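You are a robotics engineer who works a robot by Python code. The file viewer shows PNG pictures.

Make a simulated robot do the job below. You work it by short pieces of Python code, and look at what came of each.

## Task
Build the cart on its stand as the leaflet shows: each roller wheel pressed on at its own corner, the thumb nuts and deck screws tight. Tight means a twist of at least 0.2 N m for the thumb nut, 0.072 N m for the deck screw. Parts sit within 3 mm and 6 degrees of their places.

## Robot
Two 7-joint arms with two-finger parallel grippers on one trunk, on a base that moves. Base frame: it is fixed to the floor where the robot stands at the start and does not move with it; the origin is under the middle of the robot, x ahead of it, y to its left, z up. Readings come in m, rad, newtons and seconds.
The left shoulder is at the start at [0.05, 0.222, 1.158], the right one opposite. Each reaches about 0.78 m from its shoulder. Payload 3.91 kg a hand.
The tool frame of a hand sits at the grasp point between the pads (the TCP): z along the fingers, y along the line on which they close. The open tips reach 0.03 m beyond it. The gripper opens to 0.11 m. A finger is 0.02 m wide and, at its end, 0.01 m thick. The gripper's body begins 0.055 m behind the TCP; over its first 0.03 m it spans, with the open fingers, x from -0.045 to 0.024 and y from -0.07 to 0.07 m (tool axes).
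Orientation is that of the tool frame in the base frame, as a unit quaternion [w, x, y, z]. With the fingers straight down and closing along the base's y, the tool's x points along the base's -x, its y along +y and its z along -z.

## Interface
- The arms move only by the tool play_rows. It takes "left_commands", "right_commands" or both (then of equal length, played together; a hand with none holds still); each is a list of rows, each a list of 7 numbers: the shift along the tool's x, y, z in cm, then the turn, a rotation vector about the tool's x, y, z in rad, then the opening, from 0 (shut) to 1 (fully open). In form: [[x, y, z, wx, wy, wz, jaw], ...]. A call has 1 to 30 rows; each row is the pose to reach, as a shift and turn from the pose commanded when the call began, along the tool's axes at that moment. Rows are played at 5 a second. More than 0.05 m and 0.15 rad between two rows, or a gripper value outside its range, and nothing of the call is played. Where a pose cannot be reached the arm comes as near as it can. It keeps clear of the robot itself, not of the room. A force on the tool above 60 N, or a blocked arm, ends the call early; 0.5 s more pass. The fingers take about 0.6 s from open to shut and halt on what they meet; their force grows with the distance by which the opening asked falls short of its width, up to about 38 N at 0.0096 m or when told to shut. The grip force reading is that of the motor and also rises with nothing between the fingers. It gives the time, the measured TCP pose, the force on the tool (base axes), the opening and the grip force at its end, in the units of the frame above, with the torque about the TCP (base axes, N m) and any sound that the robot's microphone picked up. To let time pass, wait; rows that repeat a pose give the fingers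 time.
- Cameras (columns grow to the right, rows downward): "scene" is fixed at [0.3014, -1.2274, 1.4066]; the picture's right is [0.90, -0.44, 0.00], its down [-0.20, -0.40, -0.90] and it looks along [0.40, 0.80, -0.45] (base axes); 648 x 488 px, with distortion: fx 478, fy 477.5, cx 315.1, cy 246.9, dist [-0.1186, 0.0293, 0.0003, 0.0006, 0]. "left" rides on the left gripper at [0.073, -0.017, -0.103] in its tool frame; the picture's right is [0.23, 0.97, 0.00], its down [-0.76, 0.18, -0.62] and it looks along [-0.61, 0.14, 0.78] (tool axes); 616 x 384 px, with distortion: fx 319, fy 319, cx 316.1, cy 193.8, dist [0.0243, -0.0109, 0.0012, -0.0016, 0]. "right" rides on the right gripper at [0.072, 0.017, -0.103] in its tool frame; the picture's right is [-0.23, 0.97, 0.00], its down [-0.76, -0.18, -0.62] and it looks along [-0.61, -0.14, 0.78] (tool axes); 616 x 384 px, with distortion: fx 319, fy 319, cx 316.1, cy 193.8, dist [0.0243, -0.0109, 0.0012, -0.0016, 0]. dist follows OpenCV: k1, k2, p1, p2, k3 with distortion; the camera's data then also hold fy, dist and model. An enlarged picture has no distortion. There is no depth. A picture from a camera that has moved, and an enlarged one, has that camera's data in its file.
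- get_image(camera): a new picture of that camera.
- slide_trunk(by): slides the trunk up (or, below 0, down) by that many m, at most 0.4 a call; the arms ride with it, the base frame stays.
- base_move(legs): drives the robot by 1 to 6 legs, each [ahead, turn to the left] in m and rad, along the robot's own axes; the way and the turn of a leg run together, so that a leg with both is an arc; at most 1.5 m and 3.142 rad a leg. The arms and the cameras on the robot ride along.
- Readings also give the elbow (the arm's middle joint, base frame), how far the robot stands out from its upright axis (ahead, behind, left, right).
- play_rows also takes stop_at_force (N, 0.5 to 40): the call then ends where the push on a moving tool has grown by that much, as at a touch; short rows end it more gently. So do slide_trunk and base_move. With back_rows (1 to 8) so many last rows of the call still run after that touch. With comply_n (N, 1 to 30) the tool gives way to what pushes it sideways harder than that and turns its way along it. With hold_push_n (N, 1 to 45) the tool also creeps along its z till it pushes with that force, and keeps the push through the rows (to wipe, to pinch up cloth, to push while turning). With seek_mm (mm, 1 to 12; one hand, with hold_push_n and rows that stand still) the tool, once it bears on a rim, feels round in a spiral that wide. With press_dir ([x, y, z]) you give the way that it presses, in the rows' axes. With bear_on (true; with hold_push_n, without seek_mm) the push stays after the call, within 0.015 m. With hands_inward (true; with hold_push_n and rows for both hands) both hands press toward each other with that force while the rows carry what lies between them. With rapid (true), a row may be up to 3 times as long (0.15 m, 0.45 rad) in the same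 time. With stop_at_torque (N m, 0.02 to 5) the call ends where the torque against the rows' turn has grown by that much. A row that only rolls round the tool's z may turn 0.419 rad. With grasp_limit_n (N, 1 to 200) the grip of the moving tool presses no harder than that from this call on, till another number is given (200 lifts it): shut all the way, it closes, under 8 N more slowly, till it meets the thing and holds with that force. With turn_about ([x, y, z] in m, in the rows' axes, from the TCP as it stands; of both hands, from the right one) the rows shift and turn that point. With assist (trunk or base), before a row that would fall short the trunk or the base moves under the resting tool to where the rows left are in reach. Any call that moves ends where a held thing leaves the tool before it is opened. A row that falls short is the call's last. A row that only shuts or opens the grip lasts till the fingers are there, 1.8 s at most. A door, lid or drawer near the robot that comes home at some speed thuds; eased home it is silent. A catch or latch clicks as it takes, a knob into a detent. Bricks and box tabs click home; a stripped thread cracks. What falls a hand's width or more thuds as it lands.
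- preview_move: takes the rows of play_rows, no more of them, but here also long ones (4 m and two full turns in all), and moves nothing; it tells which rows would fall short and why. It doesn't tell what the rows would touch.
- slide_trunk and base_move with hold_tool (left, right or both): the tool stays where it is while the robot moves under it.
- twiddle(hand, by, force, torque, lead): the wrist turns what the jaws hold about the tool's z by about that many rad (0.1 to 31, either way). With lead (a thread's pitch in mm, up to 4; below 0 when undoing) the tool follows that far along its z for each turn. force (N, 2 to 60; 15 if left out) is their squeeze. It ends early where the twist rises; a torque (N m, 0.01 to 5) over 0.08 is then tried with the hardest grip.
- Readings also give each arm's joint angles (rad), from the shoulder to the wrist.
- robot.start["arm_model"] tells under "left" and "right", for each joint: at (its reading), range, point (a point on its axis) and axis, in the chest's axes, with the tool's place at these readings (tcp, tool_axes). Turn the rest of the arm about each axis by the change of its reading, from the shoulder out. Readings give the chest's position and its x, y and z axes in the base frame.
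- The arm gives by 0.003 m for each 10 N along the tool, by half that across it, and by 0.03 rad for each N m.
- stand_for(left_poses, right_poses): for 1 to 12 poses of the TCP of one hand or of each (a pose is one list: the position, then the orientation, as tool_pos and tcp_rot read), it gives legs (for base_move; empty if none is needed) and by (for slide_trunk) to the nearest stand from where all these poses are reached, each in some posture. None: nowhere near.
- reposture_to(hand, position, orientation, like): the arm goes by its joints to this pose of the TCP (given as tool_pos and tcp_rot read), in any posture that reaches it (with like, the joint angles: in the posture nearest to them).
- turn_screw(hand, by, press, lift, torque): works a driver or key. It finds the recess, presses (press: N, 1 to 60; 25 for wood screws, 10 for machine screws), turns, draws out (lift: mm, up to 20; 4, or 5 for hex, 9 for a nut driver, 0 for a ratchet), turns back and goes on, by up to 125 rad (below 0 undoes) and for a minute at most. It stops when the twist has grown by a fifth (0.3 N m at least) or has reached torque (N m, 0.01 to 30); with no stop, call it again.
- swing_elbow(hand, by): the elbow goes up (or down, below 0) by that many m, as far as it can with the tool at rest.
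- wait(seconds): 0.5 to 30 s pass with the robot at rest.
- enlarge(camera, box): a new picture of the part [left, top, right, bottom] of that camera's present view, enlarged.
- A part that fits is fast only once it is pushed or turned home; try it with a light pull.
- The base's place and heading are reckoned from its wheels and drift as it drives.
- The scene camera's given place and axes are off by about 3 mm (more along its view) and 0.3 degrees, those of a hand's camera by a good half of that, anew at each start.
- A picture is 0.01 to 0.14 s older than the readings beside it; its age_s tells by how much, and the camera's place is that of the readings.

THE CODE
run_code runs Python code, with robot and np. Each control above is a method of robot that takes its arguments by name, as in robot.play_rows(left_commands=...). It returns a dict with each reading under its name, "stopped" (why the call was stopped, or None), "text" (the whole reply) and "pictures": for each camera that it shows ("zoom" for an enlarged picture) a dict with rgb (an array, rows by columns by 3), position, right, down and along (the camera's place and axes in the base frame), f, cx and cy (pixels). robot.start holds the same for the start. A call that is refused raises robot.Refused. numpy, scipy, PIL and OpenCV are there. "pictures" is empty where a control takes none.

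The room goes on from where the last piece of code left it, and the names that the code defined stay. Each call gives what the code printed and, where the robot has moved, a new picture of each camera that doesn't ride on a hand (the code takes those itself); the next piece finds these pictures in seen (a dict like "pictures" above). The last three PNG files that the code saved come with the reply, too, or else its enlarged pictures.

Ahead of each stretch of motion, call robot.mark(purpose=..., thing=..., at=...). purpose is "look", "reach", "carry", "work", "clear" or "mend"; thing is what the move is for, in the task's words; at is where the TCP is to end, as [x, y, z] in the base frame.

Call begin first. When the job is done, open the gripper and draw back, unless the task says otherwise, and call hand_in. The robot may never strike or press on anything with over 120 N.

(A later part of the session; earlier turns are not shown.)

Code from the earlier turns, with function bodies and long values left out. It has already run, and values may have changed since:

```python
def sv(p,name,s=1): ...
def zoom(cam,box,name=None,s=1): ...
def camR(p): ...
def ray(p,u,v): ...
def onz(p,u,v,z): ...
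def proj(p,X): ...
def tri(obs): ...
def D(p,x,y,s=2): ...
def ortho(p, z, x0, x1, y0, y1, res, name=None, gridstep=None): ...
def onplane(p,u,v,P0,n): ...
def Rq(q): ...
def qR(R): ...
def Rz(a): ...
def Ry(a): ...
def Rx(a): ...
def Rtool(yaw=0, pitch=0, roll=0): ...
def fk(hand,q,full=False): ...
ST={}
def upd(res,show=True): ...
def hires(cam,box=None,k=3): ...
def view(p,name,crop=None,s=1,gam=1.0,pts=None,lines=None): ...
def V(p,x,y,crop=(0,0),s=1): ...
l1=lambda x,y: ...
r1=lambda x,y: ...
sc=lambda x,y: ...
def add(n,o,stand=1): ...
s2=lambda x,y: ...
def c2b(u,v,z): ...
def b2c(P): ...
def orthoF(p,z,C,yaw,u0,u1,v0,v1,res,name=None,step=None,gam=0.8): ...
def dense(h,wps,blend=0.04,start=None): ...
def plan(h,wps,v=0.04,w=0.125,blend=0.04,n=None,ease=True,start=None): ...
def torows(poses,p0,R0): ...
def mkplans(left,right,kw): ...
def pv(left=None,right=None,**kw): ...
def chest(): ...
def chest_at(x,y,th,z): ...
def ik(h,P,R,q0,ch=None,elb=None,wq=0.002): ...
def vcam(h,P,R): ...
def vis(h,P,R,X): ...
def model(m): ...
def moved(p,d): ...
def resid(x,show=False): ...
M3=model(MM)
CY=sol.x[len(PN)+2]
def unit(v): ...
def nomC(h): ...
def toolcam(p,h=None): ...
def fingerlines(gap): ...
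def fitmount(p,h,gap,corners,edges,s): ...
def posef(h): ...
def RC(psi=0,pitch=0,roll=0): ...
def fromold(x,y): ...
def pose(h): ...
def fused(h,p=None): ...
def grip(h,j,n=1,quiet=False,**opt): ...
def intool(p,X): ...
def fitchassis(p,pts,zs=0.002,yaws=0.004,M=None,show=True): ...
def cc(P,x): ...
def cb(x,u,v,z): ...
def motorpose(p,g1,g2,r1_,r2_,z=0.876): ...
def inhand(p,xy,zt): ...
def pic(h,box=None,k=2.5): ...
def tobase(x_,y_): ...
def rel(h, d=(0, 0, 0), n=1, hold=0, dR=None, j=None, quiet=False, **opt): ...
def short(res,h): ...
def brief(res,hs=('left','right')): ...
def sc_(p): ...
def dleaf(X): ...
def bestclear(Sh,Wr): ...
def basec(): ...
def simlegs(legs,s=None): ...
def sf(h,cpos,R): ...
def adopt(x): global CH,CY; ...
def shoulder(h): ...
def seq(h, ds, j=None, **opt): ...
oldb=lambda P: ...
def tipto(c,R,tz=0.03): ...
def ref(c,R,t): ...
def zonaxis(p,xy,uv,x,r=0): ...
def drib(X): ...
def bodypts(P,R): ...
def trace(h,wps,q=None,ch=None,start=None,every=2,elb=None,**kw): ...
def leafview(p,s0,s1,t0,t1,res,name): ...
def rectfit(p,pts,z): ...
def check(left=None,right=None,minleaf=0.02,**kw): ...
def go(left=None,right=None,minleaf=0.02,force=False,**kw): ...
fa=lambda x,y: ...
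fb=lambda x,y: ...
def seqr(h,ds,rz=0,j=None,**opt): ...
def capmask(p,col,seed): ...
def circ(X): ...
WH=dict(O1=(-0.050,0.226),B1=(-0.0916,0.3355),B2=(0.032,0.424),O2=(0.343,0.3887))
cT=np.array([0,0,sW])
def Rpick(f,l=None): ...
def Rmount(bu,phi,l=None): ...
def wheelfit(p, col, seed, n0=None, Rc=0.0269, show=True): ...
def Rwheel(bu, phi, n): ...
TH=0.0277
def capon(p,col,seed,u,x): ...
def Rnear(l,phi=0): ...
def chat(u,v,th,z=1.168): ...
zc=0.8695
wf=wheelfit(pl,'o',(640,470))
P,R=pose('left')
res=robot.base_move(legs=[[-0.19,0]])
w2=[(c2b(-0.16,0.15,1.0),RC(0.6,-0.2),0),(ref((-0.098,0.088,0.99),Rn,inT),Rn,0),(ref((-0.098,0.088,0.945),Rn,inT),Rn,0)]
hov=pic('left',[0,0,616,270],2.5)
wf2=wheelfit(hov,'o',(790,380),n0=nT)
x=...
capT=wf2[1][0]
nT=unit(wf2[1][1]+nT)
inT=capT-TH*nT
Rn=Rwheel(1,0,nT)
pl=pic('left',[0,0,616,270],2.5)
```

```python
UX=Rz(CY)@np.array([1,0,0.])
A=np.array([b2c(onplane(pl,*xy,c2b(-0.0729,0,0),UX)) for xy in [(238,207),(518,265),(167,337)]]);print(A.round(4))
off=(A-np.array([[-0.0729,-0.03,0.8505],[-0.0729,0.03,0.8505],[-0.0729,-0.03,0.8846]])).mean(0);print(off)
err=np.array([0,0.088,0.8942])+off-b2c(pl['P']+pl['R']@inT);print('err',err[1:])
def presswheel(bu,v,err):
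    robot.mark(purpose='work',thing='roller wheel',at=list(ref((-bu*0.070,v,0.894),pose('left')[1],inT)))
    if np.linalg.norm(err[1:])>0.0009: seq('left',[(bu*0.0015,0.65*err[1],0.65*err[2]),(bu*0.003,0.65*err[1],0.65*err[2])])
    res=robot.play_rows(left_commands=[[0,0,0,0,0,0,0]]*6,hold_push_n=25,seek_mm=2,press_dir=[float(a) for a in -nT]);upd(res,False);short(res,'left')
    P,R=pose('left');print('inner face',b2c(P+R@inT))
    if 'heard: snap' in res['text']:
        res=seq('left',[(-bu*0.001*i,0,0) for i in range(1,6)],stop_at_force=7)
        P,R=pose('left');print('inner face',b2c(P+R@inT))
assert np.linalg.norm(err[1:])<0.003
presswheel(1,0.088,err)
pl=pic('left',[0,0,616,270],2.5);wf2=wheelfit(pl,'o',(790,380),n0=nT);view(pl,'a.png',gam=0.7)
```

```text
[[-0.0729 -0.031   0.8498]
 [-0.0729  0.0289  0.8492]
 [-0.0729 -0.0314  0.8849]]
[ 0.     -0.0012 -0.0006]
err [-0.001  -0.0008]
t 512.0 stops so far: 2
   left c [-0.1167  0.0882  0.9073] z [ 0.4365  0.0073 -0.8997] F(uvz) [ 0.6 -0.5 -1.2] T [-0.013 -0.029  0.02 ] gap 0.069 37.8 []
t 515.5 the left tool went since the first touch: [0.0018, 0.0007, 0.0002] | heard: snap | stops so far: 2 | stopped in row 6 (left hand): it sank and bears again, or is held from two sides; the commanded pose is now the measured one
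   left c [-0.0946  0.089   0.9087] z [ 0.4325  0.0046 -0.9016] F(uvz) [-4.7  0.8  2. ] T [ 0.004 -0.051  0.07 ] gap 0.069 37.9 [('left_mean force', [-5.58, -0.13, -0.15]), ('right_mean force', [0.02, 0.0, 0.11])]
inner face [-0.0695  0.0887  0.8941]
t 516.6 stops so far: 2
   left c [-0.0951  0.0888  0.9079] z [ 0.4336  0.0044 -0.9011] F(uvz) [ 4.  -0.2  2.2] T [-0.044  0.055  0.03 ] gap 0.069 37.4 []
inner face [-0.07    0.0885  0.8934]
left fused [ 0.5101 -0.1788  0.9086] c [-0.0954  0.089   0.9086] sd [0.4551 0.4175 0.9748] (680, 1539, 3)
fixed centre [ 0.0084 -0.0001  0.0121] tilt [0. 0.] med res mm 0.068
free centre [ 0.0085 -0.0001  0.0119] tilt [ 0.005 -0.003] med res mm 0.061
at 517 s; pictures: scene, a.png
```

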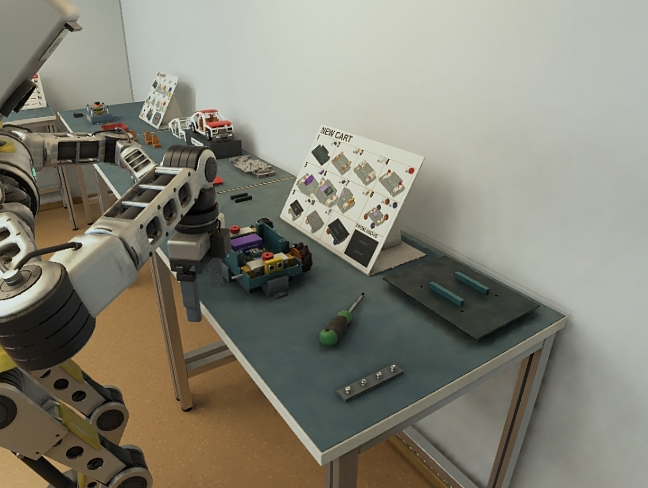

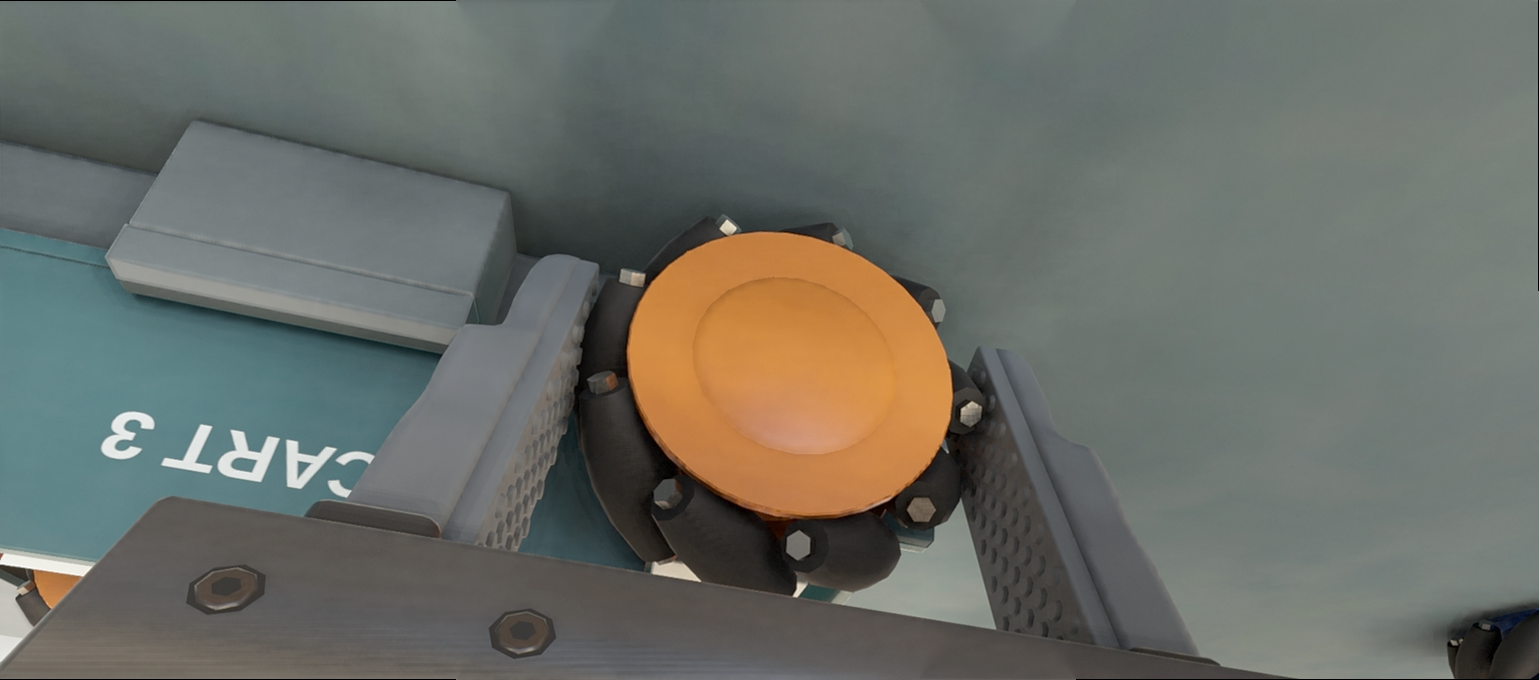

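```python
P,R=pose('left');c0=b2c(P);f=-0.72
wps=[(c2b(c0[0]-0.015,c0[1],c0[2]+0.075),R,0.76),(c2b(-0.08,0.22,1.0),RC(1.0,-0.05),0.8),(c2b(-0.02,0.37,0.98),Rpick(f-0.35,0.6),0.85),(ref((*WH['B2'],zc+0.04),Rpick(f),cT),Rpick(f),0.85),(ref((*WH['B2'],zc),Rpick(f),cT),Rpick(f),0.85)]
q=trace('left',wps,blend=0.03,every=2,w=0.135);print(check(left=wps,blend=0.03,w=0.135))
```

```text
0 [-0.1    0.089  0.93 ] q [ 1.4   0.49 -1.6   2.04 -2.2   1.55 -1.54] err 0.000 elb [-0.2   0.38  1.11] leaf: fore 0.464 body 0.327 cam 0.453 rib 0.357 lowz 0.969 maxu -0.083
2 [-0.106  0.107  0.985] q [ 1.48  0.54 -1.47  2.07 -1.99  1.67 -1.47] err 0.000 elb [-0.2   0.39  1.14] leaf: fore 0.490 body 0.351 cam 0.475 rib 0.357 lowz 1.025 maxu -0.078
4 [-0.099  0.139  0.99 ] q [ 1.47  0.61 -1.4   2.01 -1.87  1.7  -1.37] err 0.000 elb [-0.21  0.41  1.14] leaf: fore 0.471 body 0.331 cam 0.461 rib 0.327 lowz 1.034 maxu -0.053
6 [-0.091  0.171  0.994] q [ 1.45  0.69 -1.35  1.93 -1.75  1.72 -1.27] err 0.000 elb [-0.23  0.43  1.13] leaf: fore 0.449 body 0.312 cam 0.441 rib 0.300 lowz 1.042 maxu -0.032
8 [-0.084  0.204  0.998] q [ 1.44  0.76 -1.3   1.84 -1.64  1.74 -1.18] err 0.000 elb [-0.24  0.45  1.13] leaf: fore 0.427 body 0.297 cam 0.418 rib 0.286 lowz 1.051 maxu -0.017
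10 [-0.073  0.237  0.997] q [ 1.4   0.86 -1.25  1.77 -1.56  1.7  -1.1 ] err 0.000 elb [-0.26  0.47  1.13] leaf: fore 0.410 body 0.285 cam 0.392 rib 0.288 lowz 1.045 maxu -0.005
12 [-0.059  0.271  0.993] q [ 1.34  0.98 -1.2   1.72 -1.5   1.59 -1.03] err 0.000 elb [-0.29  0.49  1.12] leaf: fore 0.406 body 0.286 cam 0.369 rib 0.293 lowz 1.033 maxu 0.000
14 [-0.046  0.305  0.989] q [ 1.28  1.08 -1.16  1.66 -1.44  1.47 -0.97] err 0.000 elb [-0.31  0.51  1.12] leaf: fore 0.414 body 0.287 cam 0.350 rib 0.298 lowz 1.020 maxu 0.002
16 [-0.032  0.339  0.984] q [ 1.21  1.16 -1.12  1.6  -1.36  1.34 -0.9 ] err 0.000 elb [-0.33  0.52  1.12] leaf: fore 0.429 body 0.292 cam 0.342 rib 0.316 lowz 1.009 maxu 0.013
18 [-0.017  0.372  0.974] q [ 1.12  1.23 -1.09  1.54 -1.26  1.16 -0.87] err 0.000 elb [-0.36  0.53  1.12] leaf: fore 0.448 body 0.306 cam 0.347 rib 0.344 lowz 0.990 maxu 0.021
20 [0.001 0.4   0.949] q [ 0.94  1.28 -1.05  1.46 -1.04  0.88 -1.03] err 0.000 elb [-0.38  0.54  1.11] leaf: fore 0.459 body 0.318 cam 0.361 rib 0.376 lowz 0.950 maxu 0.024
22 [0.019 0.427 0.919] q [ 0.72  1.25 -0.95  1.34 -0.67  0.68 -1.36] err 0.000 elb [-0.38  0.54  1.08] leaf: fore 0.462 body 0.325 cam 0.377 rib 0.405 lowz 0.905 maxu 0.027
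24 [0.022 0.431 0.877] q [ 0.62  1.16 -0.9   1.22 -0.57  0.67 -1.53] err 0.000 elb [-0.38  0.52  1.06] leaf: fore 0.451 body 0.315 cam 0.365 rib 0.417 lowz 0.860 maxu 0.027
left end c [0.0222 0.4315 0.8765] box [-0.107  0.089  0.877] [0.022 0.431 0.998] leaf min 0.241 (row 24) lowest 0.860 25 rows
True
at 517 s; pictures: scene
```

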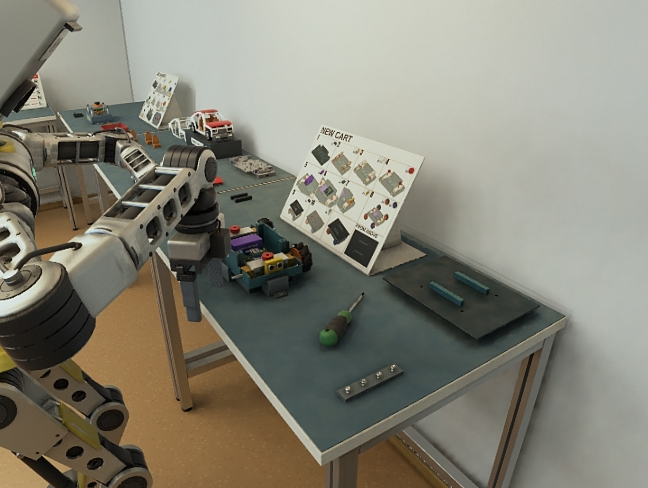

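```python
robot.mark(purpose='clear',thing='orange roller wheel',at=list(wps[0][0]))
grip('left',0.76)
P,R=pose('left');c0=b2c(P)
robot.mark(purpose='reach',thing='blue roller wheel',at=list(wps[-1][0]))
wps[0]=(c2b(c0[0]-0.015,c0[1],c0[2]+0.08),R,0.76)
go(left=wps[:-1],blend=0.025,w=0.135)
pl=pic('left',[100,0,520,250],3.4);view(pl,'a.png',gam=0.8)
c=capmask(pl,'b',(700,650));r=circ(np.array([b2c(onz(pl,*xy,0.8777))[:2] for xy in c[::5]]));print(r)
```

```text
t 517.6 stops so far: 2
   left c [-0.0948  0.089   0.9078] z [ 0.4321  0.0053 -0.9018] F(uvz) [0.6 0.4 0.5] T [-0.042 -0.015  0.   ] gap 0.084 0.0 [('left_mean force', [-0.21, 0.02, 0.09]), ('right_mean force', [-0.31, -0.14, -0.15])]
      q [1.367, 0.482, -1.632, 2.0, -2.248, 1.51, -1.552] elb [-0.1992  0.3751  1.1025]
left end c [0.0222 0.4315 0.9165] box [-0.106  0.089  0.917] [0.022 0.431 0.999] leaf min 0.247 (row 24) lowest 0.900 25 rows
t 523.1 stops so far: 2
   left c [0.0178 0.4305 0.9141] z [ 0.6724 -0.5942 -0.4412] F(uvz) [-0.4 -0.2 -0.1] T [ 0.02  -0.002 -0.03 ] gap 0.093 0.0 []
      q [0.646, 1.237, -0.883, 1.325, -0.623, 0.67, -1.41] elb [-0.3871  0.5346  1.0772]
left fused [0.5835 0.1736 0.9144] c [0.0172 0.4309 0.9144] sd [0.9261 0.5317 0.4785] (854, 1430, 3)
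(array([0.0333, 0.4233, 0.0267]), np.float64(7.149106736261367e-05))
at 523 s; pictures: scene, a.png
```

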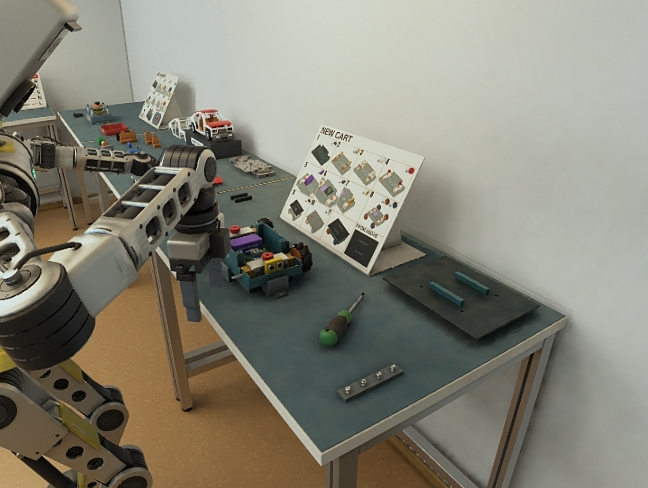

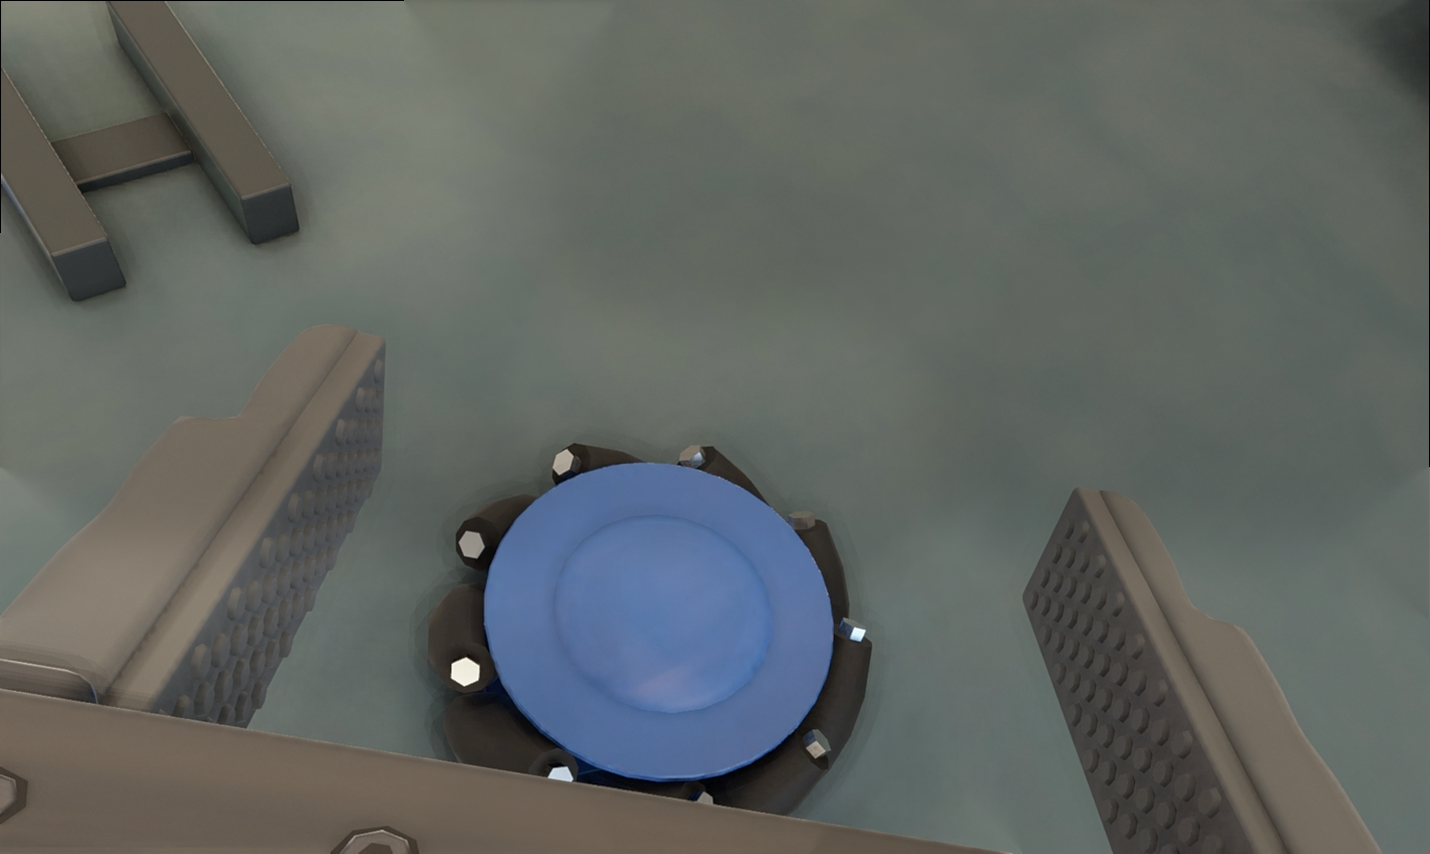

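```python
WH['B2']=tuple(r[0][:2])
res=go(left=[(ref((*WH['B2'],zc+0.015),Rpick(f),cT),Rpick(f),0.82),(ref((*WH['B2'],zc+0.0005),Rpick(f),cT),Rpick(f),0.78)],v=0.012,w=0.04,blend=0.002)
grip('left',0.0)
pl=pic('left',[180,50,480,250],4.5);view(pl,'a.png',gam=0.8)
wf=wheelfit(pl,'b',(640,470))
print(b2c(pl['P']+pl['R']@wf[0][0]),Rz(-CY)@pl['R']@wf[1][1])
capT,nT=wf[1];inT=capT-TH*nT
P,R=pose('left')
Rn=Rwheel(1,0,nT)
w2=[(P+[0,0,0.05],R,0),(c2b(-0.03,0.35,0.99),Rpick(f-0.45,0.55),0),(c2b(-0.10,0.12,1.02),RC(0.7,0.1),0),(ref((-0.097,-0.088,1.0),Rn,inT),Rn,0),(ref((-0.097,-0.088,0.945),Rn,inT),Rn,0)]
q=trace('left',w2,blend=0.03,w=0.135);print(check(left=w2+[(ref((-0.094,-0.088,0.8945),Rn,inT),Rn,0)],blend=0.03,w=0.135))
```

```text
left end c [0.0224 0.4328 0.877 ] box [0.018 0.431 0.877] [0.022 0.433 0.909] leaf min 0.242 (row 4) lowest 0.861 5 rows
t 524.7 stops so far: 2
   left c [0.0234 0.4321 0.8779] z [ 0.6806 -0.59   -0.4344] F(uvz) [-0.2 -0.5 -0.5] T [ 0.015 -0.042  0.02 ] gap 0.086 0.0 []
      q [0.597, 1.148, -0.857, 1.216, -0.597, 0.679, -1.517] elb [-0.3797  0.5239  1.0538]
t 525.8 stops so far: 2
   left c [0.0235 0.4324 0.8778] z [ 0.6802 -0.59   -0.435 ] F(uvz) [ 0.3 -0.2 -0.2] T [-0.022 -0.018 -0.01 ] gap 0.0699 38.3 [('left_mean force', [0.2, -0.01, 0.2]), ('right_mean force', [0.08, 0.01, -0.29])]
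      q [0.597, 1.148, -0.857, 1.215, -0.597, 0.681, -1.517] elb [-0.3797  0.5239  1.0538]
left fused [0.589  0.1757 0.8781] c [0.0228 0.4324 0.8781] sd [0.8703 0.1231 0.707 ] (905, 1353, 3)
fixed centre [ 0.0053 -0.0003  0.0133] tilt [0. 0.] med res mm 0.050
free centre [ 0.0053 -0.0003  0.0132] tilt [ 0.    -0.003] med res mm 0.048
[0.0338 0.4233 0.8771] [-0.005  -0.0006  1.    ]
0 [0.023 0.432 0.9  ] q [ 0.63  1.2  -0.87  1.27 -0.61  0.67 -1.45] err 0.000 elb [-0.38  0.53  1.07] leaf: fore 0.458 body 0.321 cam 0.375 rib 0.411 lowz 0.883 maxu 0.027
2 [0.007 0.408 0.946] q [ 0.86  1.29 -1.01  1.44 -0.91  0.79 -1.14] err 0.000 elb [-0.38  0.54  1.1 ] leaf: fore 0.464 body 0.325 cam 0.371 rib 0.386 lowz 0.940 maxu 0.025
4 [-0.012  0.378  0.969] q [ 1.05  1.26 -1.07  1.53 -1.17  1.04 -0.94] err 0.000 elb [-0.37  0.54  1.11] leaf: fore 0.454 body 0.310 cam 0.355 rib 0.353 lowz 0.978 maxu 0.020
6 [-0.031  0.343  0.989] q [ 1.2   1.18 -1.1   1.6  -1.32  1.3  -0.85] err 0.000 elb [-0.34  0.53  1.12] leaf: fore 0.437 body 0.298 cam 0.345 rib 0.322 lowz 1.011 maxu 0.013
8 [-0.045  0.3    0.997] q [ 1.27  1.09 -1.13  1.69 -1.42  1.42 -0.88] err 0.000 elb [-0.32  0.51  1.12] leaf: fore 0.422 body 0.292 cam 0.352 rib 0.298 lowz 1.025 maxu 0.002
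10 [-0.059  0.256  1.002] q [ 1.33  0.98 -1.17  1.76 -1.5   1.53 -0.92] err 0.000 elb [-0.29  0.49  1.12] leaf: fore 0.415 body 0.291 cam 0.373 rib 0.291 lowz 1.037 maxu -0.005
12 [-0.072  0.212  1.008] q [ 1.4   0.84 -1.22  1.81 -1.56  1.63 -0.97] err 0.000 elb [-0.26  0.47  1.13] leaf: fore 0.422 body 0.293 cam 0.399 rib 0.286 lowz 1.050 maxu -0.009
14 [-0.085  0.168  1.014] q [ 1.46  0.69 -1.28  1.83 -1.61  1.73 -1.03] err 0.000 elb [-0.23  0.43  1.14] leaf: fore 0.439 body 0.308 cam 0.425 rib 0.287 lowz 1.064 maxu -0.019
16 [-0.098  0.122  1.019] q [ 1.52  0.51 -1.34  1.83 -1.66  1.8  -1.1 ] err 0.000 elb [-0.2   0.38  1.15] leaf: fore 0.459 body 0.326 cam 0.452 rib 0.308 lowz 1.070 maxu -0.035
18 [-0.108  0.055  1.018] q [ 1.55  0.3  -1.4   1.8  -1.76  1.79 -1.17] err 0.000 elb [-0.18  0.32  1.16] leaf: fore 0.485 body 0.347 cam 0.478 rib 0.332 lowz 1.066 maxu -0.056
20 [-0.117 -0.017  1.016] q [ 1.59  0.09 -1.47  1.73 -1.87  1.75 -1.28] err 0.000 elb [-0.17  0.26  1.17] leaf: fore 0.488 body 0.370 cam 0.497 rib 0.341 lowz 1.059 maxu -0.081
22 [-0.125 -0.085  1.003] q [ 1.6  -0.11 -1.55  1.61 -1.98  1.67 -1.41] err 0.000 elb [-0.18  0.2   1.17] leaf: fore 0.494 body 0.388 cam 0.506 rib 0.367 lowz 1.042 maxu -0.108
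24 [-0.126 -0.088  0.959] q [ 1.53 -0.12 -1.63  1.6  -2.06  1.6  -1.39] err 0.000 elb [-0.18  0.2   1.15] leaf: fore 0.483 body 0.366 cam 0.490 rib 0.369 lowz 0.998 maxu -0.109
left end c [-0.1227 -0.0877  0.9087] box [-0.126 -0.088  0.899] [0.023 0.432 1.019] leaf min 0.244 (row 0) lowest 0.882 27 rows
True
at 526 s; pictures: scene, a.png
```

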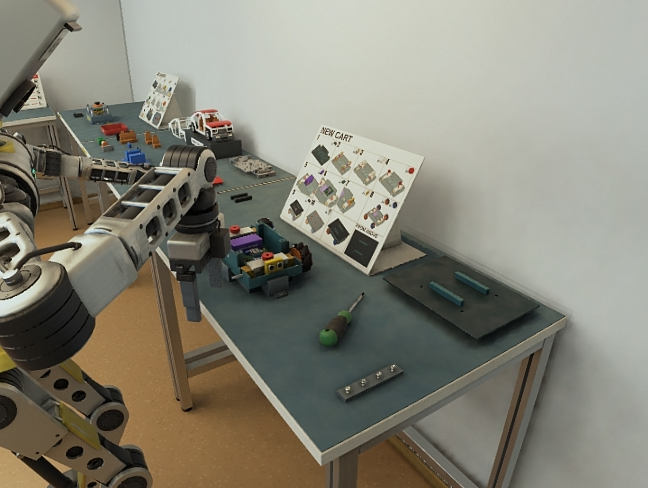

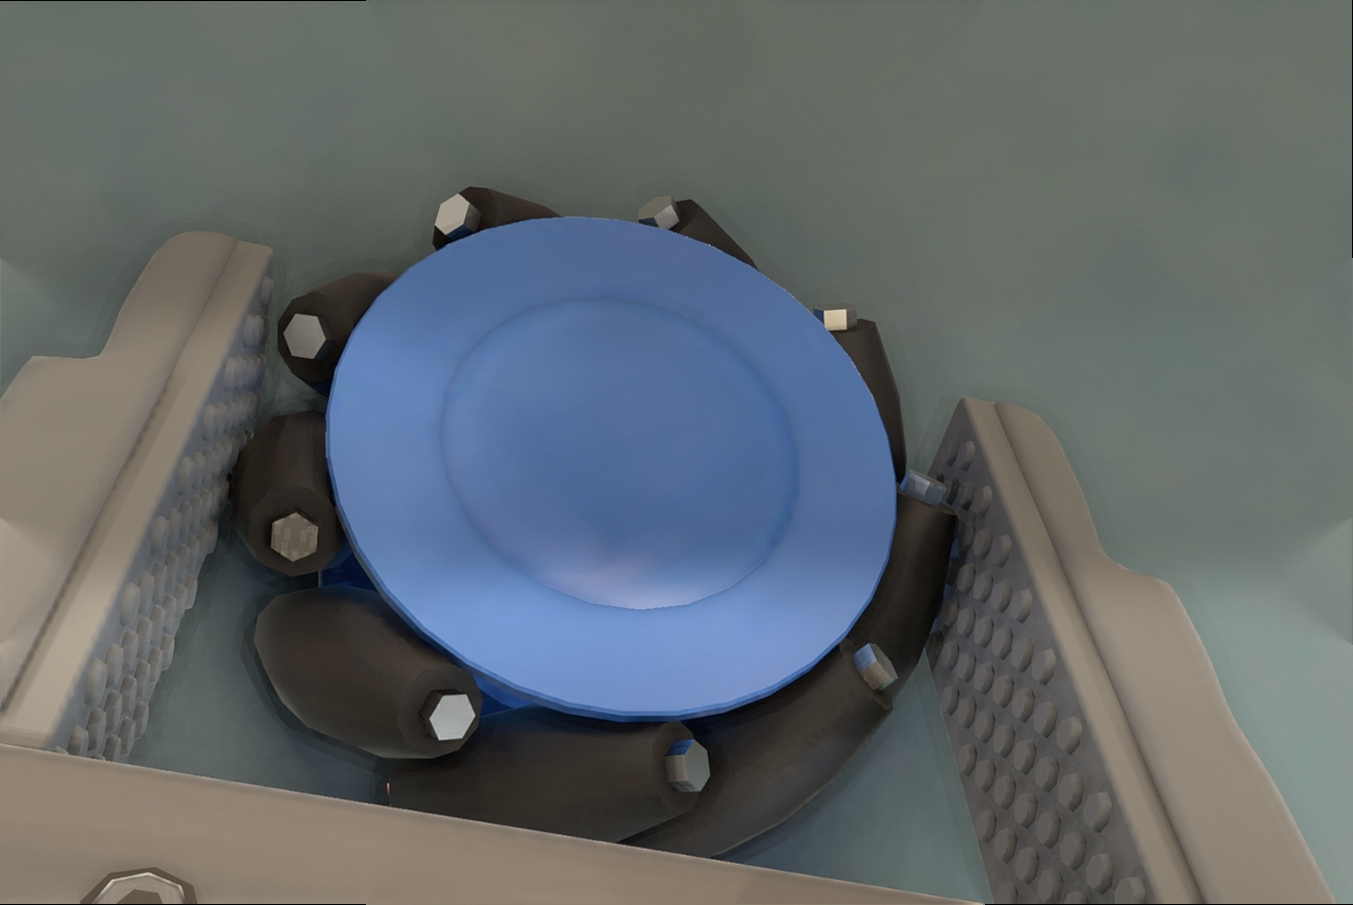

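```python
robot.mark(purpose='carry',thing='blue roller wheel',at=list(ref((-0.094,-0.088,0.8945),Rn,inT)))
go(left=w2,blend=0.03,w=0.135)
hov=pic('left',[0,0,616,270],2.5);view(hov,'b.png',gam=0.7);wf2=wheelfit(hov,'b',(790,380),n0=nT)
print('inner face',b2c(hov['P']+hov['R']@inT))
assert np.linalg.norm(wf2[0][0]-capT)<0.0015 and b2c(hov['P']+hov['R']@inT)[0]<-0.092
capT=wf2[1][0];nT=unit(wf2[1][1]+nT);inT=capT-TH*nT;Rn=Rwheel(1,0,nT)
go(left=[(ref((-0.0945,-0.088,0.8942),Rn,inT),Rn,0)],v=0.012)
pl=pic('left',[0,0,616,270],2.5);view(pl,'a.png',gam=0.7)
print('inner face',b2c(pl['P']+pl['R']@inT),'normal',Rz(-CY)@pl['R']@nT)
```

```text
left end c [-0.1257 -0.0877  0.9592] box [-0.126 -0.088  0.9  ] [0.023 0.432 1.019] leaf min 0.244 (row 0) lowest 0.883 25 rows
t 531.2 stops so far: 2
   left c [-0.1267 -0.0876  0.9585] z [ 0.436   0.0012 -0.8999] F(uvz) [-0.  -0.3 -0.5] T [-0.011 -0.009  0.01 ] gap 0.0699 38.0 []
      q [1.592, -0.122, -1.682, 1.604, -1.998, 1.543, -1.365] elb [-0.1817  0.1958  1.1603]
left fused [ 0.4985 -0.3571  0.9586] c [-0.127  -0.0869  0.9586] sd [0.7361 1.0027 0.2752] (680, 1539, 3)
fixed centre [ 0.0055 -0.0003  0.0133] tilt [0. 0.] med res mm 0.064
free centre [ 0.0055 -0.0004  0.0133] tilt [0.    0.005] med res mm 0.060
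inner face [-0.0983 -0.0872  0.9443]
left end c [-0.1231 -0.0876  0.9086] box [-0.127 -0.088  0.909] [-0.123 -0.087  0.953] leaf min 0.322 (row 5) lowest 0.882 6 rows
t 532.9 stops so far: 2
   left c [-0.1219 -0.0886  0.9079] z [ 0.4358  0.0018 -0.9   ] F(uvz) [ 0.  -0.6 -0.5] T [ 0.    0.   -0.03] gap 0.0699 38.3 []
      q [1.51, -0.138, -1.775, 1.553, -2.077, 1.461, -1.347] elb [-0.1821  0.1947  1.1377]
left fused [ 0.5033 -0.3582  0.9084] c [-0.1223 -0.0885  0.9084] sd [0.6595 0.2526 0.7616] (680, 1539, 3)
inner face [-0.0937 -0.0889  0.8939] normal [-1.     -0.0006  0.0026]
at 533 s; pictures: scene, b.png, a.png
```

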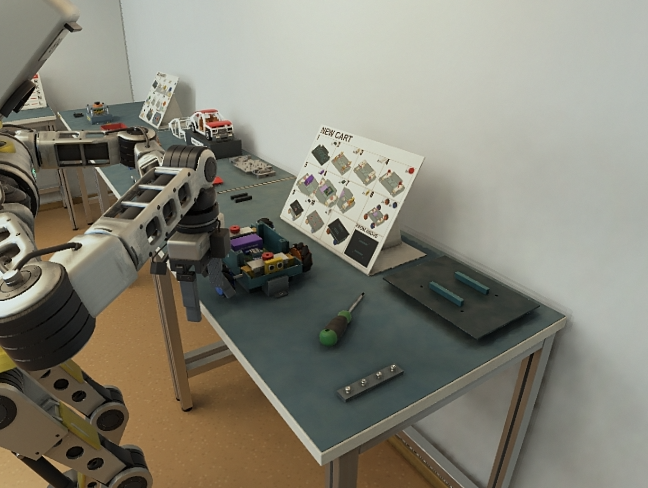

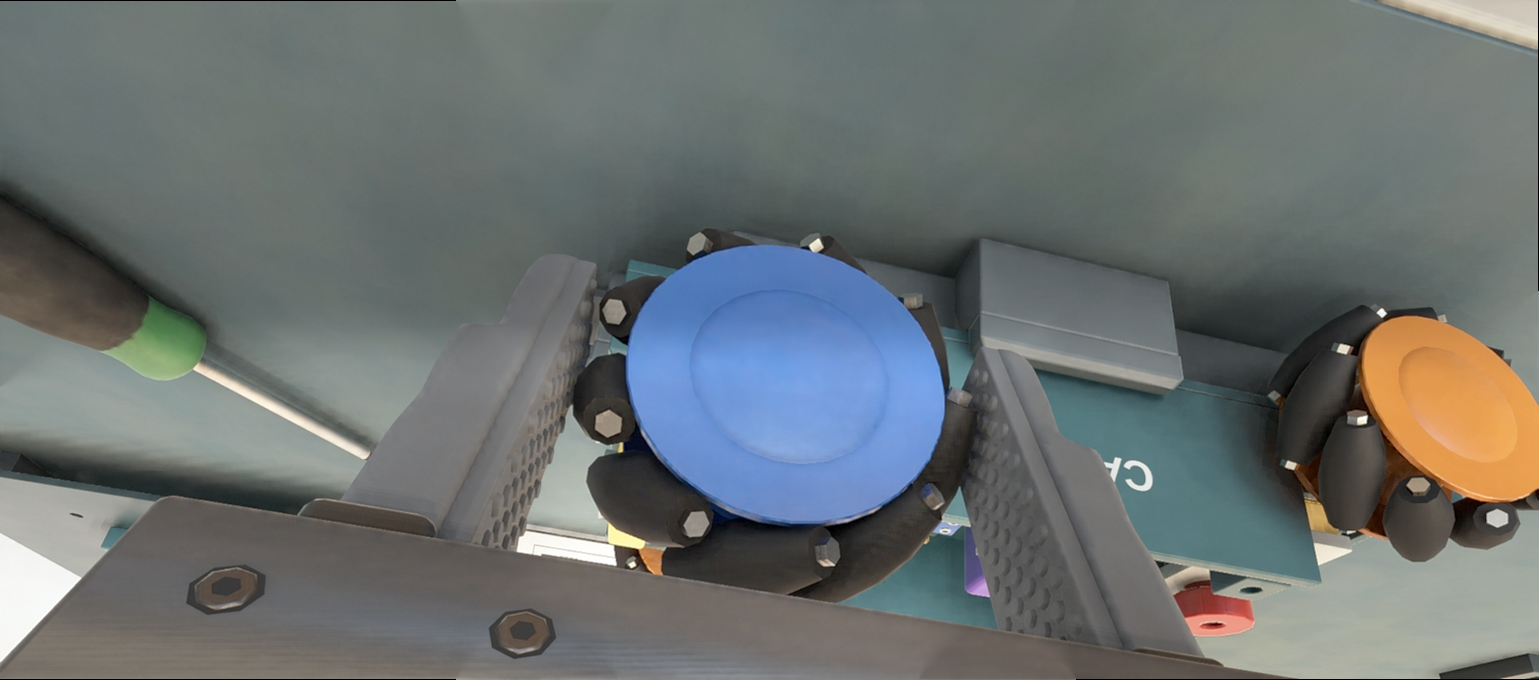

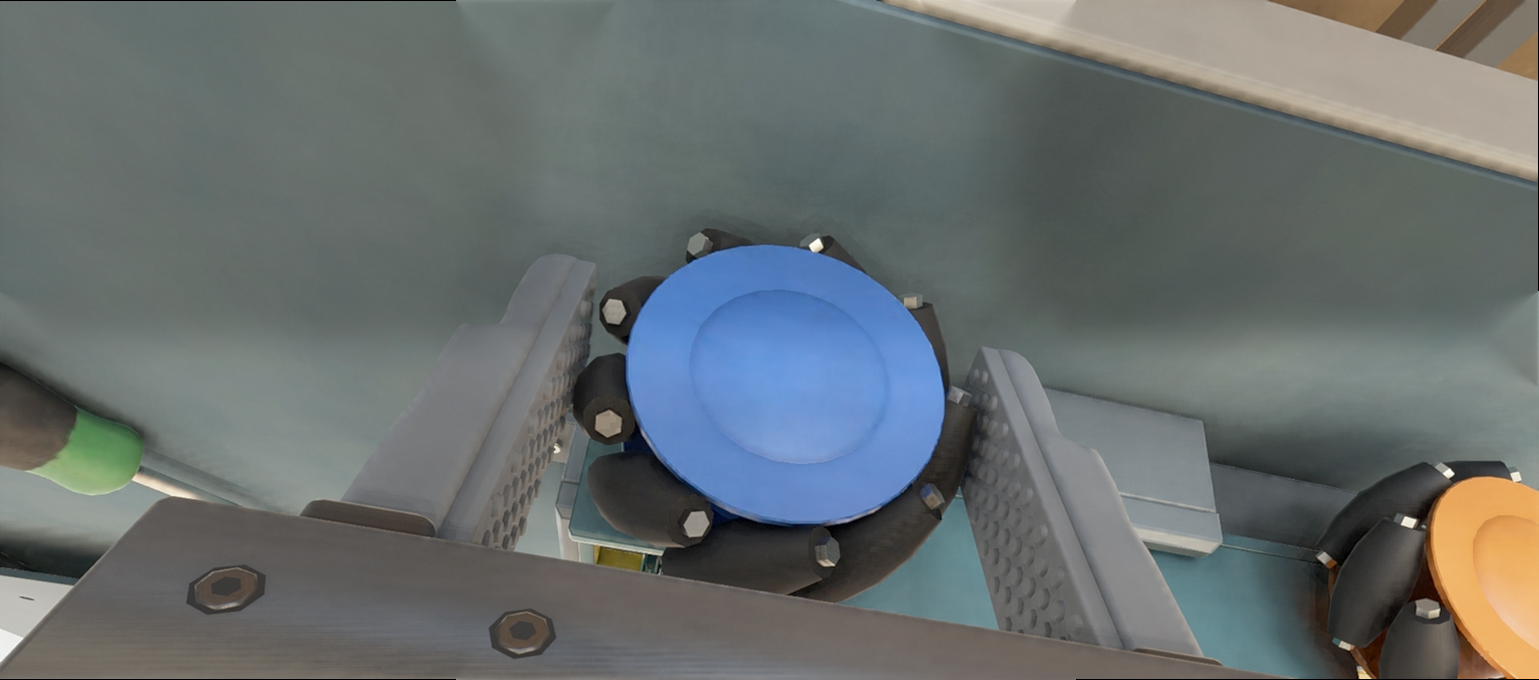

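```python
x=fitchassis(hov,{'postNL':(1251,590),(-0.0729,-0.030,0.8505):(981,238),(-0.0729,0.030,0.8505):(1168,281),(0,0.088,0.9265):(1213,625),(-0.0729,0.030,0.8846):(1182,378)},yaws=0.003,zs=0.001)
A=np.array([b2c(onplane(pl,*xy,c2b(-0.0729,0,0),UX)) for xy in [(1203,420),(1221,541)]]);print(A.round(4))
off=(A-np.array([[-0.0729,0.03,0.8505],[-0.0729,0.03,0.8846]])).mean(0);print(off)
off=0.5*off+0.5*Rz(-CY)@x[:3]
err=np.array([0,-0.088,0.8942])+off-b2c(pl['P']+pl['R']@inT);print('err',err[1:])
assert np.linalg.norm(err[1:])<0.003
presswheel(1,-0.088,err)
pl=pic('left',[0,0,616,270],2.5);wf2=wheelfit(pl,'b',(790,380),n0=nT);view(pl,'a.png',gam=0.7)
```

```text
chassis offset (u,v,z) mm [-0.5399  0.0875 -0.7258] yaw -0.0017 res [ 0.6 -0.2 -1.7 -0.2  0.6  1.2  0.1 -0.6  0.3  0.  -0.7 -0.6]
[[-0.0729  0.0297  0.8495]
 [-0.0729  0.0296  0.8843]]
[ 0.     -0.0003 -0.0006]
err [ 0.0007 -0.0004]
t 536.7 the left tool went since the first touch: [0.0019, -0.0011, 0.0003] | heard: snap | stops so far: 2 | stopped in row 6 (left hand): it sank and bears again, or is held from two sides; the commanded pose is now the measured one
   left c [-0.0976 -0.0877  0.9085] z [ 0.4164  0.0062 -0.9091] F(uvz) [-2.7  1.1  0.5] T [0.021 0.008 0.04 ] gap 0.0699 37.6 [('left_mean force', [-5.9, 0.56, -0.54]), ('right_mean force', [-0.07, 0.0, 0.03])]
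inner face [-0.0693 -0.0876  0.8935]
t 537.9 stops so far: 2
   left c [-0.0982 -0.0889  0.9082] z [ 0.4173  0.0059 -0.9087] F(uvz) [ 4.7 -0.8  0.6] T [-0.004  0.051 -0.09 ] gap 0.0699 38.1 []
inner face [-0.0699 -0.0889  0.8931]
left fused [ 0.5274 -0.3555  0.9083] c [-0.0981 -0.0885  0.9083] sd [0.1901 0.5808 0.5936] (680, 1539, 3)
fixed centre [ 0.0052 -0.0003  0.0138] tilt [0. 0.] med res mm 0.129
free centre [ 0.0056 -0.0004  0.0134] tilt [ 0.021 -0.001] med res mm 0.055
at 538 s; pictures: scene, a.png
```

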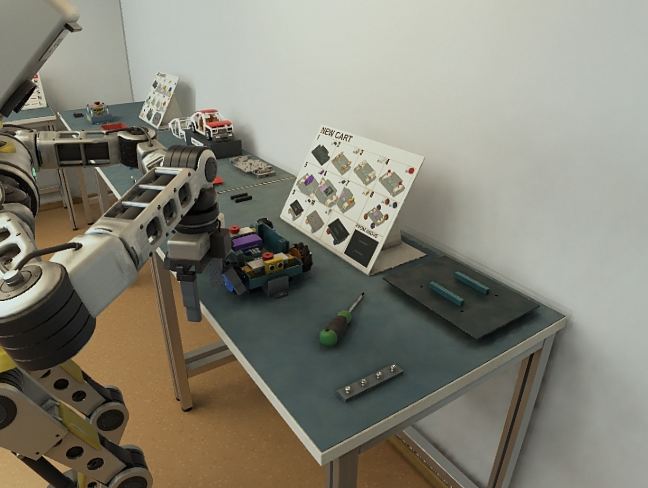

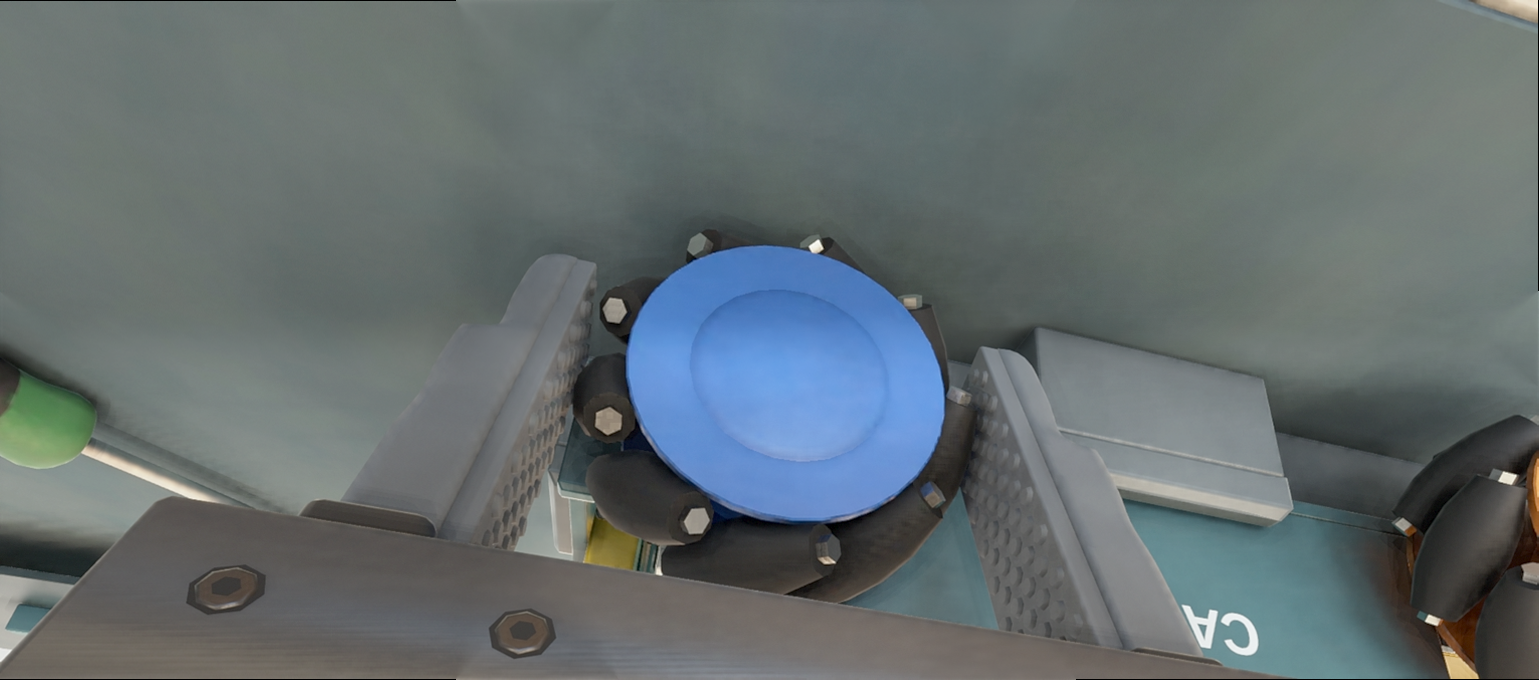

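```python
zD=sc_(hires('scene',[380,240,545,345],6));view(zD,'a.png',gam=0.6)
def Rleaf(yaw=0,lean=np.radians(30)):
    z=np.array([0,-1.,0]);x_=np.array([np.sin(lean),0,np.cos(lean)])
    return Rz(CY+yaw)@np.column_stack([x_,np.cross(z,x_),z])
P,R=pose('left');c0=b2c(P)
wps=[(c2b(c0[0]-0.015,c0[1],c0[2]+0.09),R,0.76),(c2b(-0.08,0.12,1.02),RC(0.7,-0.2),0.6),(c2b(-0.02,0.31,0.985),Rleaf(),0.4)]
q=trace('left',wps,blend=0.03,every=3);print(check(left=wps,blend=0.03))
ch=chat(-0.257,0.032,-0.02)
for c_ in [(0.279,0.31,0.97),(0.279,0.225,0.97),(0.226,0.25,0.97)]:
    q2,e1,e2,pts=ik('left',c2b(*c_),Rleaf(),q,ch);print(c_,q2.round(2),'%.3f'%e1,b2c(pts[3]).round(2))
for c_ in [(0.308,-0.371,0.905),(0.308,-0.371,1.0),(0,0,0.975)]:
    q2,e1,e2,pts=ik('right',c2b(*c_),RC(-np.pi/2),ST['right_joint angles'],ch);print(c_,q2.round(2),'%.3f'%e1,b2c(pts[3]).round(2))
```

```text
0 [-0.102 -0.088  0.929] q [ 1.55 -0.13 -1.73  1.49 -2.02  1.46 -1.42] err 0.000 elb [-0.18  0.2   1.15] leaf: fore 0.465 body 0.330 cam 0.456 rib 0.347 lowz 0.969 maxu -0.083
3 [-0.106 -0.045  1.003] q [ 1.64  0.03 -1.56  1.61 -1.81  1.61 -1.39] err 0.000 elb [-0.17  0.24  1.18] leaf: fore 0.491 body 0.356 cam 0.484 rib 0.330 lowz 1.046 maxu -0.072
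6 [-0.093  0.037  1.011] q [ 1.59  0.29 -1.45  1.65 -1.61  1.65 -1.33] err 0.000 elb [-0.18  0.32  1.17] leaf: fore 0.450 body 0.323 cam 0.460 rib 0.307 lowz 1.062 maxu -0.034
9 [-0.08   0.114  1.018] q [ 1.53  0.52 -1.36  1.6  -1.4   1.69 -1.32] err 0.000 elb [-0.2   0.38  1.15] leaf: fore 0.404 body 0.292 cam 0.426 rib 0.275 lowz 1.062 maxu 0.004
12 [-0.068  0.158  1.013] q [ 1.42  0.66 -1.28  1.49 -1.22  1.66 -1.34] err 0.000 elb [-0.22  0.42  1.13] leaf: fore 0.358 body 0.264 cam 0.387 rib 0.241 lowz 1.040 maxu 0.030
15 [-0.056  0.196  1.006] q [ 1.31  0.76 -1.2   1.35 -1.01  1.63 -1.36] err 0.000 elb [-0.24  0.45  1.11] leaf: fore 0.327 body 0.241 cam 0.346 rib 0.248 lowz 1.010 maxu 0.049
18 [-0.044  0.233  0.999] q [ 1.18  0.83 -1.14  1.2  -0.8   1.62 -1.36] err 0.000 elb [-0.26  0.46  1.09] leaf: fore 0.325 body 0.230 cam 0.310 rib 0.258 lowz 0.978 maxu 0.054
21 [-0.032  0.271  0.992] q [ 1.06  0.87 -1.07  1.06 -0.57  1.61 -1.32] err 0.000 elb [-0.28  0.47  1.07] leaf: fore 0.344 body 0.235 cam 0.296 rib 0.277 lowz 0.947 maxu 0.045
24 [-0.021  0.306  0.986] q [ 0.94  0.9  -1.01  0.96 -0.36  1.58 -1.25] err 0.000 elb [-0.3   0.48  1.05] leaf: fore 0.369 body 0.246 cam 0.305 rib 0.307 lowz 0.923 maxu 0.039
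25 [-0.02   0.31   0.985] q [ 0.92  0.9  -1.01  0.95 -0.34  1.58 -1.24] err 0.000 elb [-0.3   0.48  1.05] leaf: fore 0.372 body 0.247 cam 0.307 rib 0.312 lowz 0.920 maxu 0.037
left end c [-0.02   0.31   0.985] box [-0.11  -0.088  0.929] [-0.02   0.31   1.018] leaf min 0.230 (row 18) lowest 0.902 26 rows
True
(0.279, 0.31, 0.97) [ 1.03  0.69 -1.04  0.52 -0.41  1.77 -1.32] 0.000 [0.01 0.42 1.05]
(0.279, 0.225, 0.97) [ 0.95  0.71 -1.04  0.9  -0.39  1.45 -1.26] 0.000 [-0.    0.43  1.04]
(0.226, 0.25, 0.97) [ 0.81  0.92 -1.01  1.19 -0.33  1.37 -1.28] 0.000 [-0.05  0.48  1.04]
(0.308, -0.371, 0.905) [ 1.3   0.69 -1.23  0.8  -1.84  1.54 -1.51] 0.000 [ 0.02 -0.37  1.11]
(0.308, -0.371, 1.0) [ 1.45  0.71 -1.19  0.85 -1.84  1.74 -1.49] 0.000 [ 0.02 -0.38  1.15]
(0, 0, 0.975) [ 1.34  0.33 -1.39  2.26 -1.68  1.79  0.31] 0.000 [ 0.07 -0.27  1.1 ]
at 538 s; pictures: scene, a.png
```

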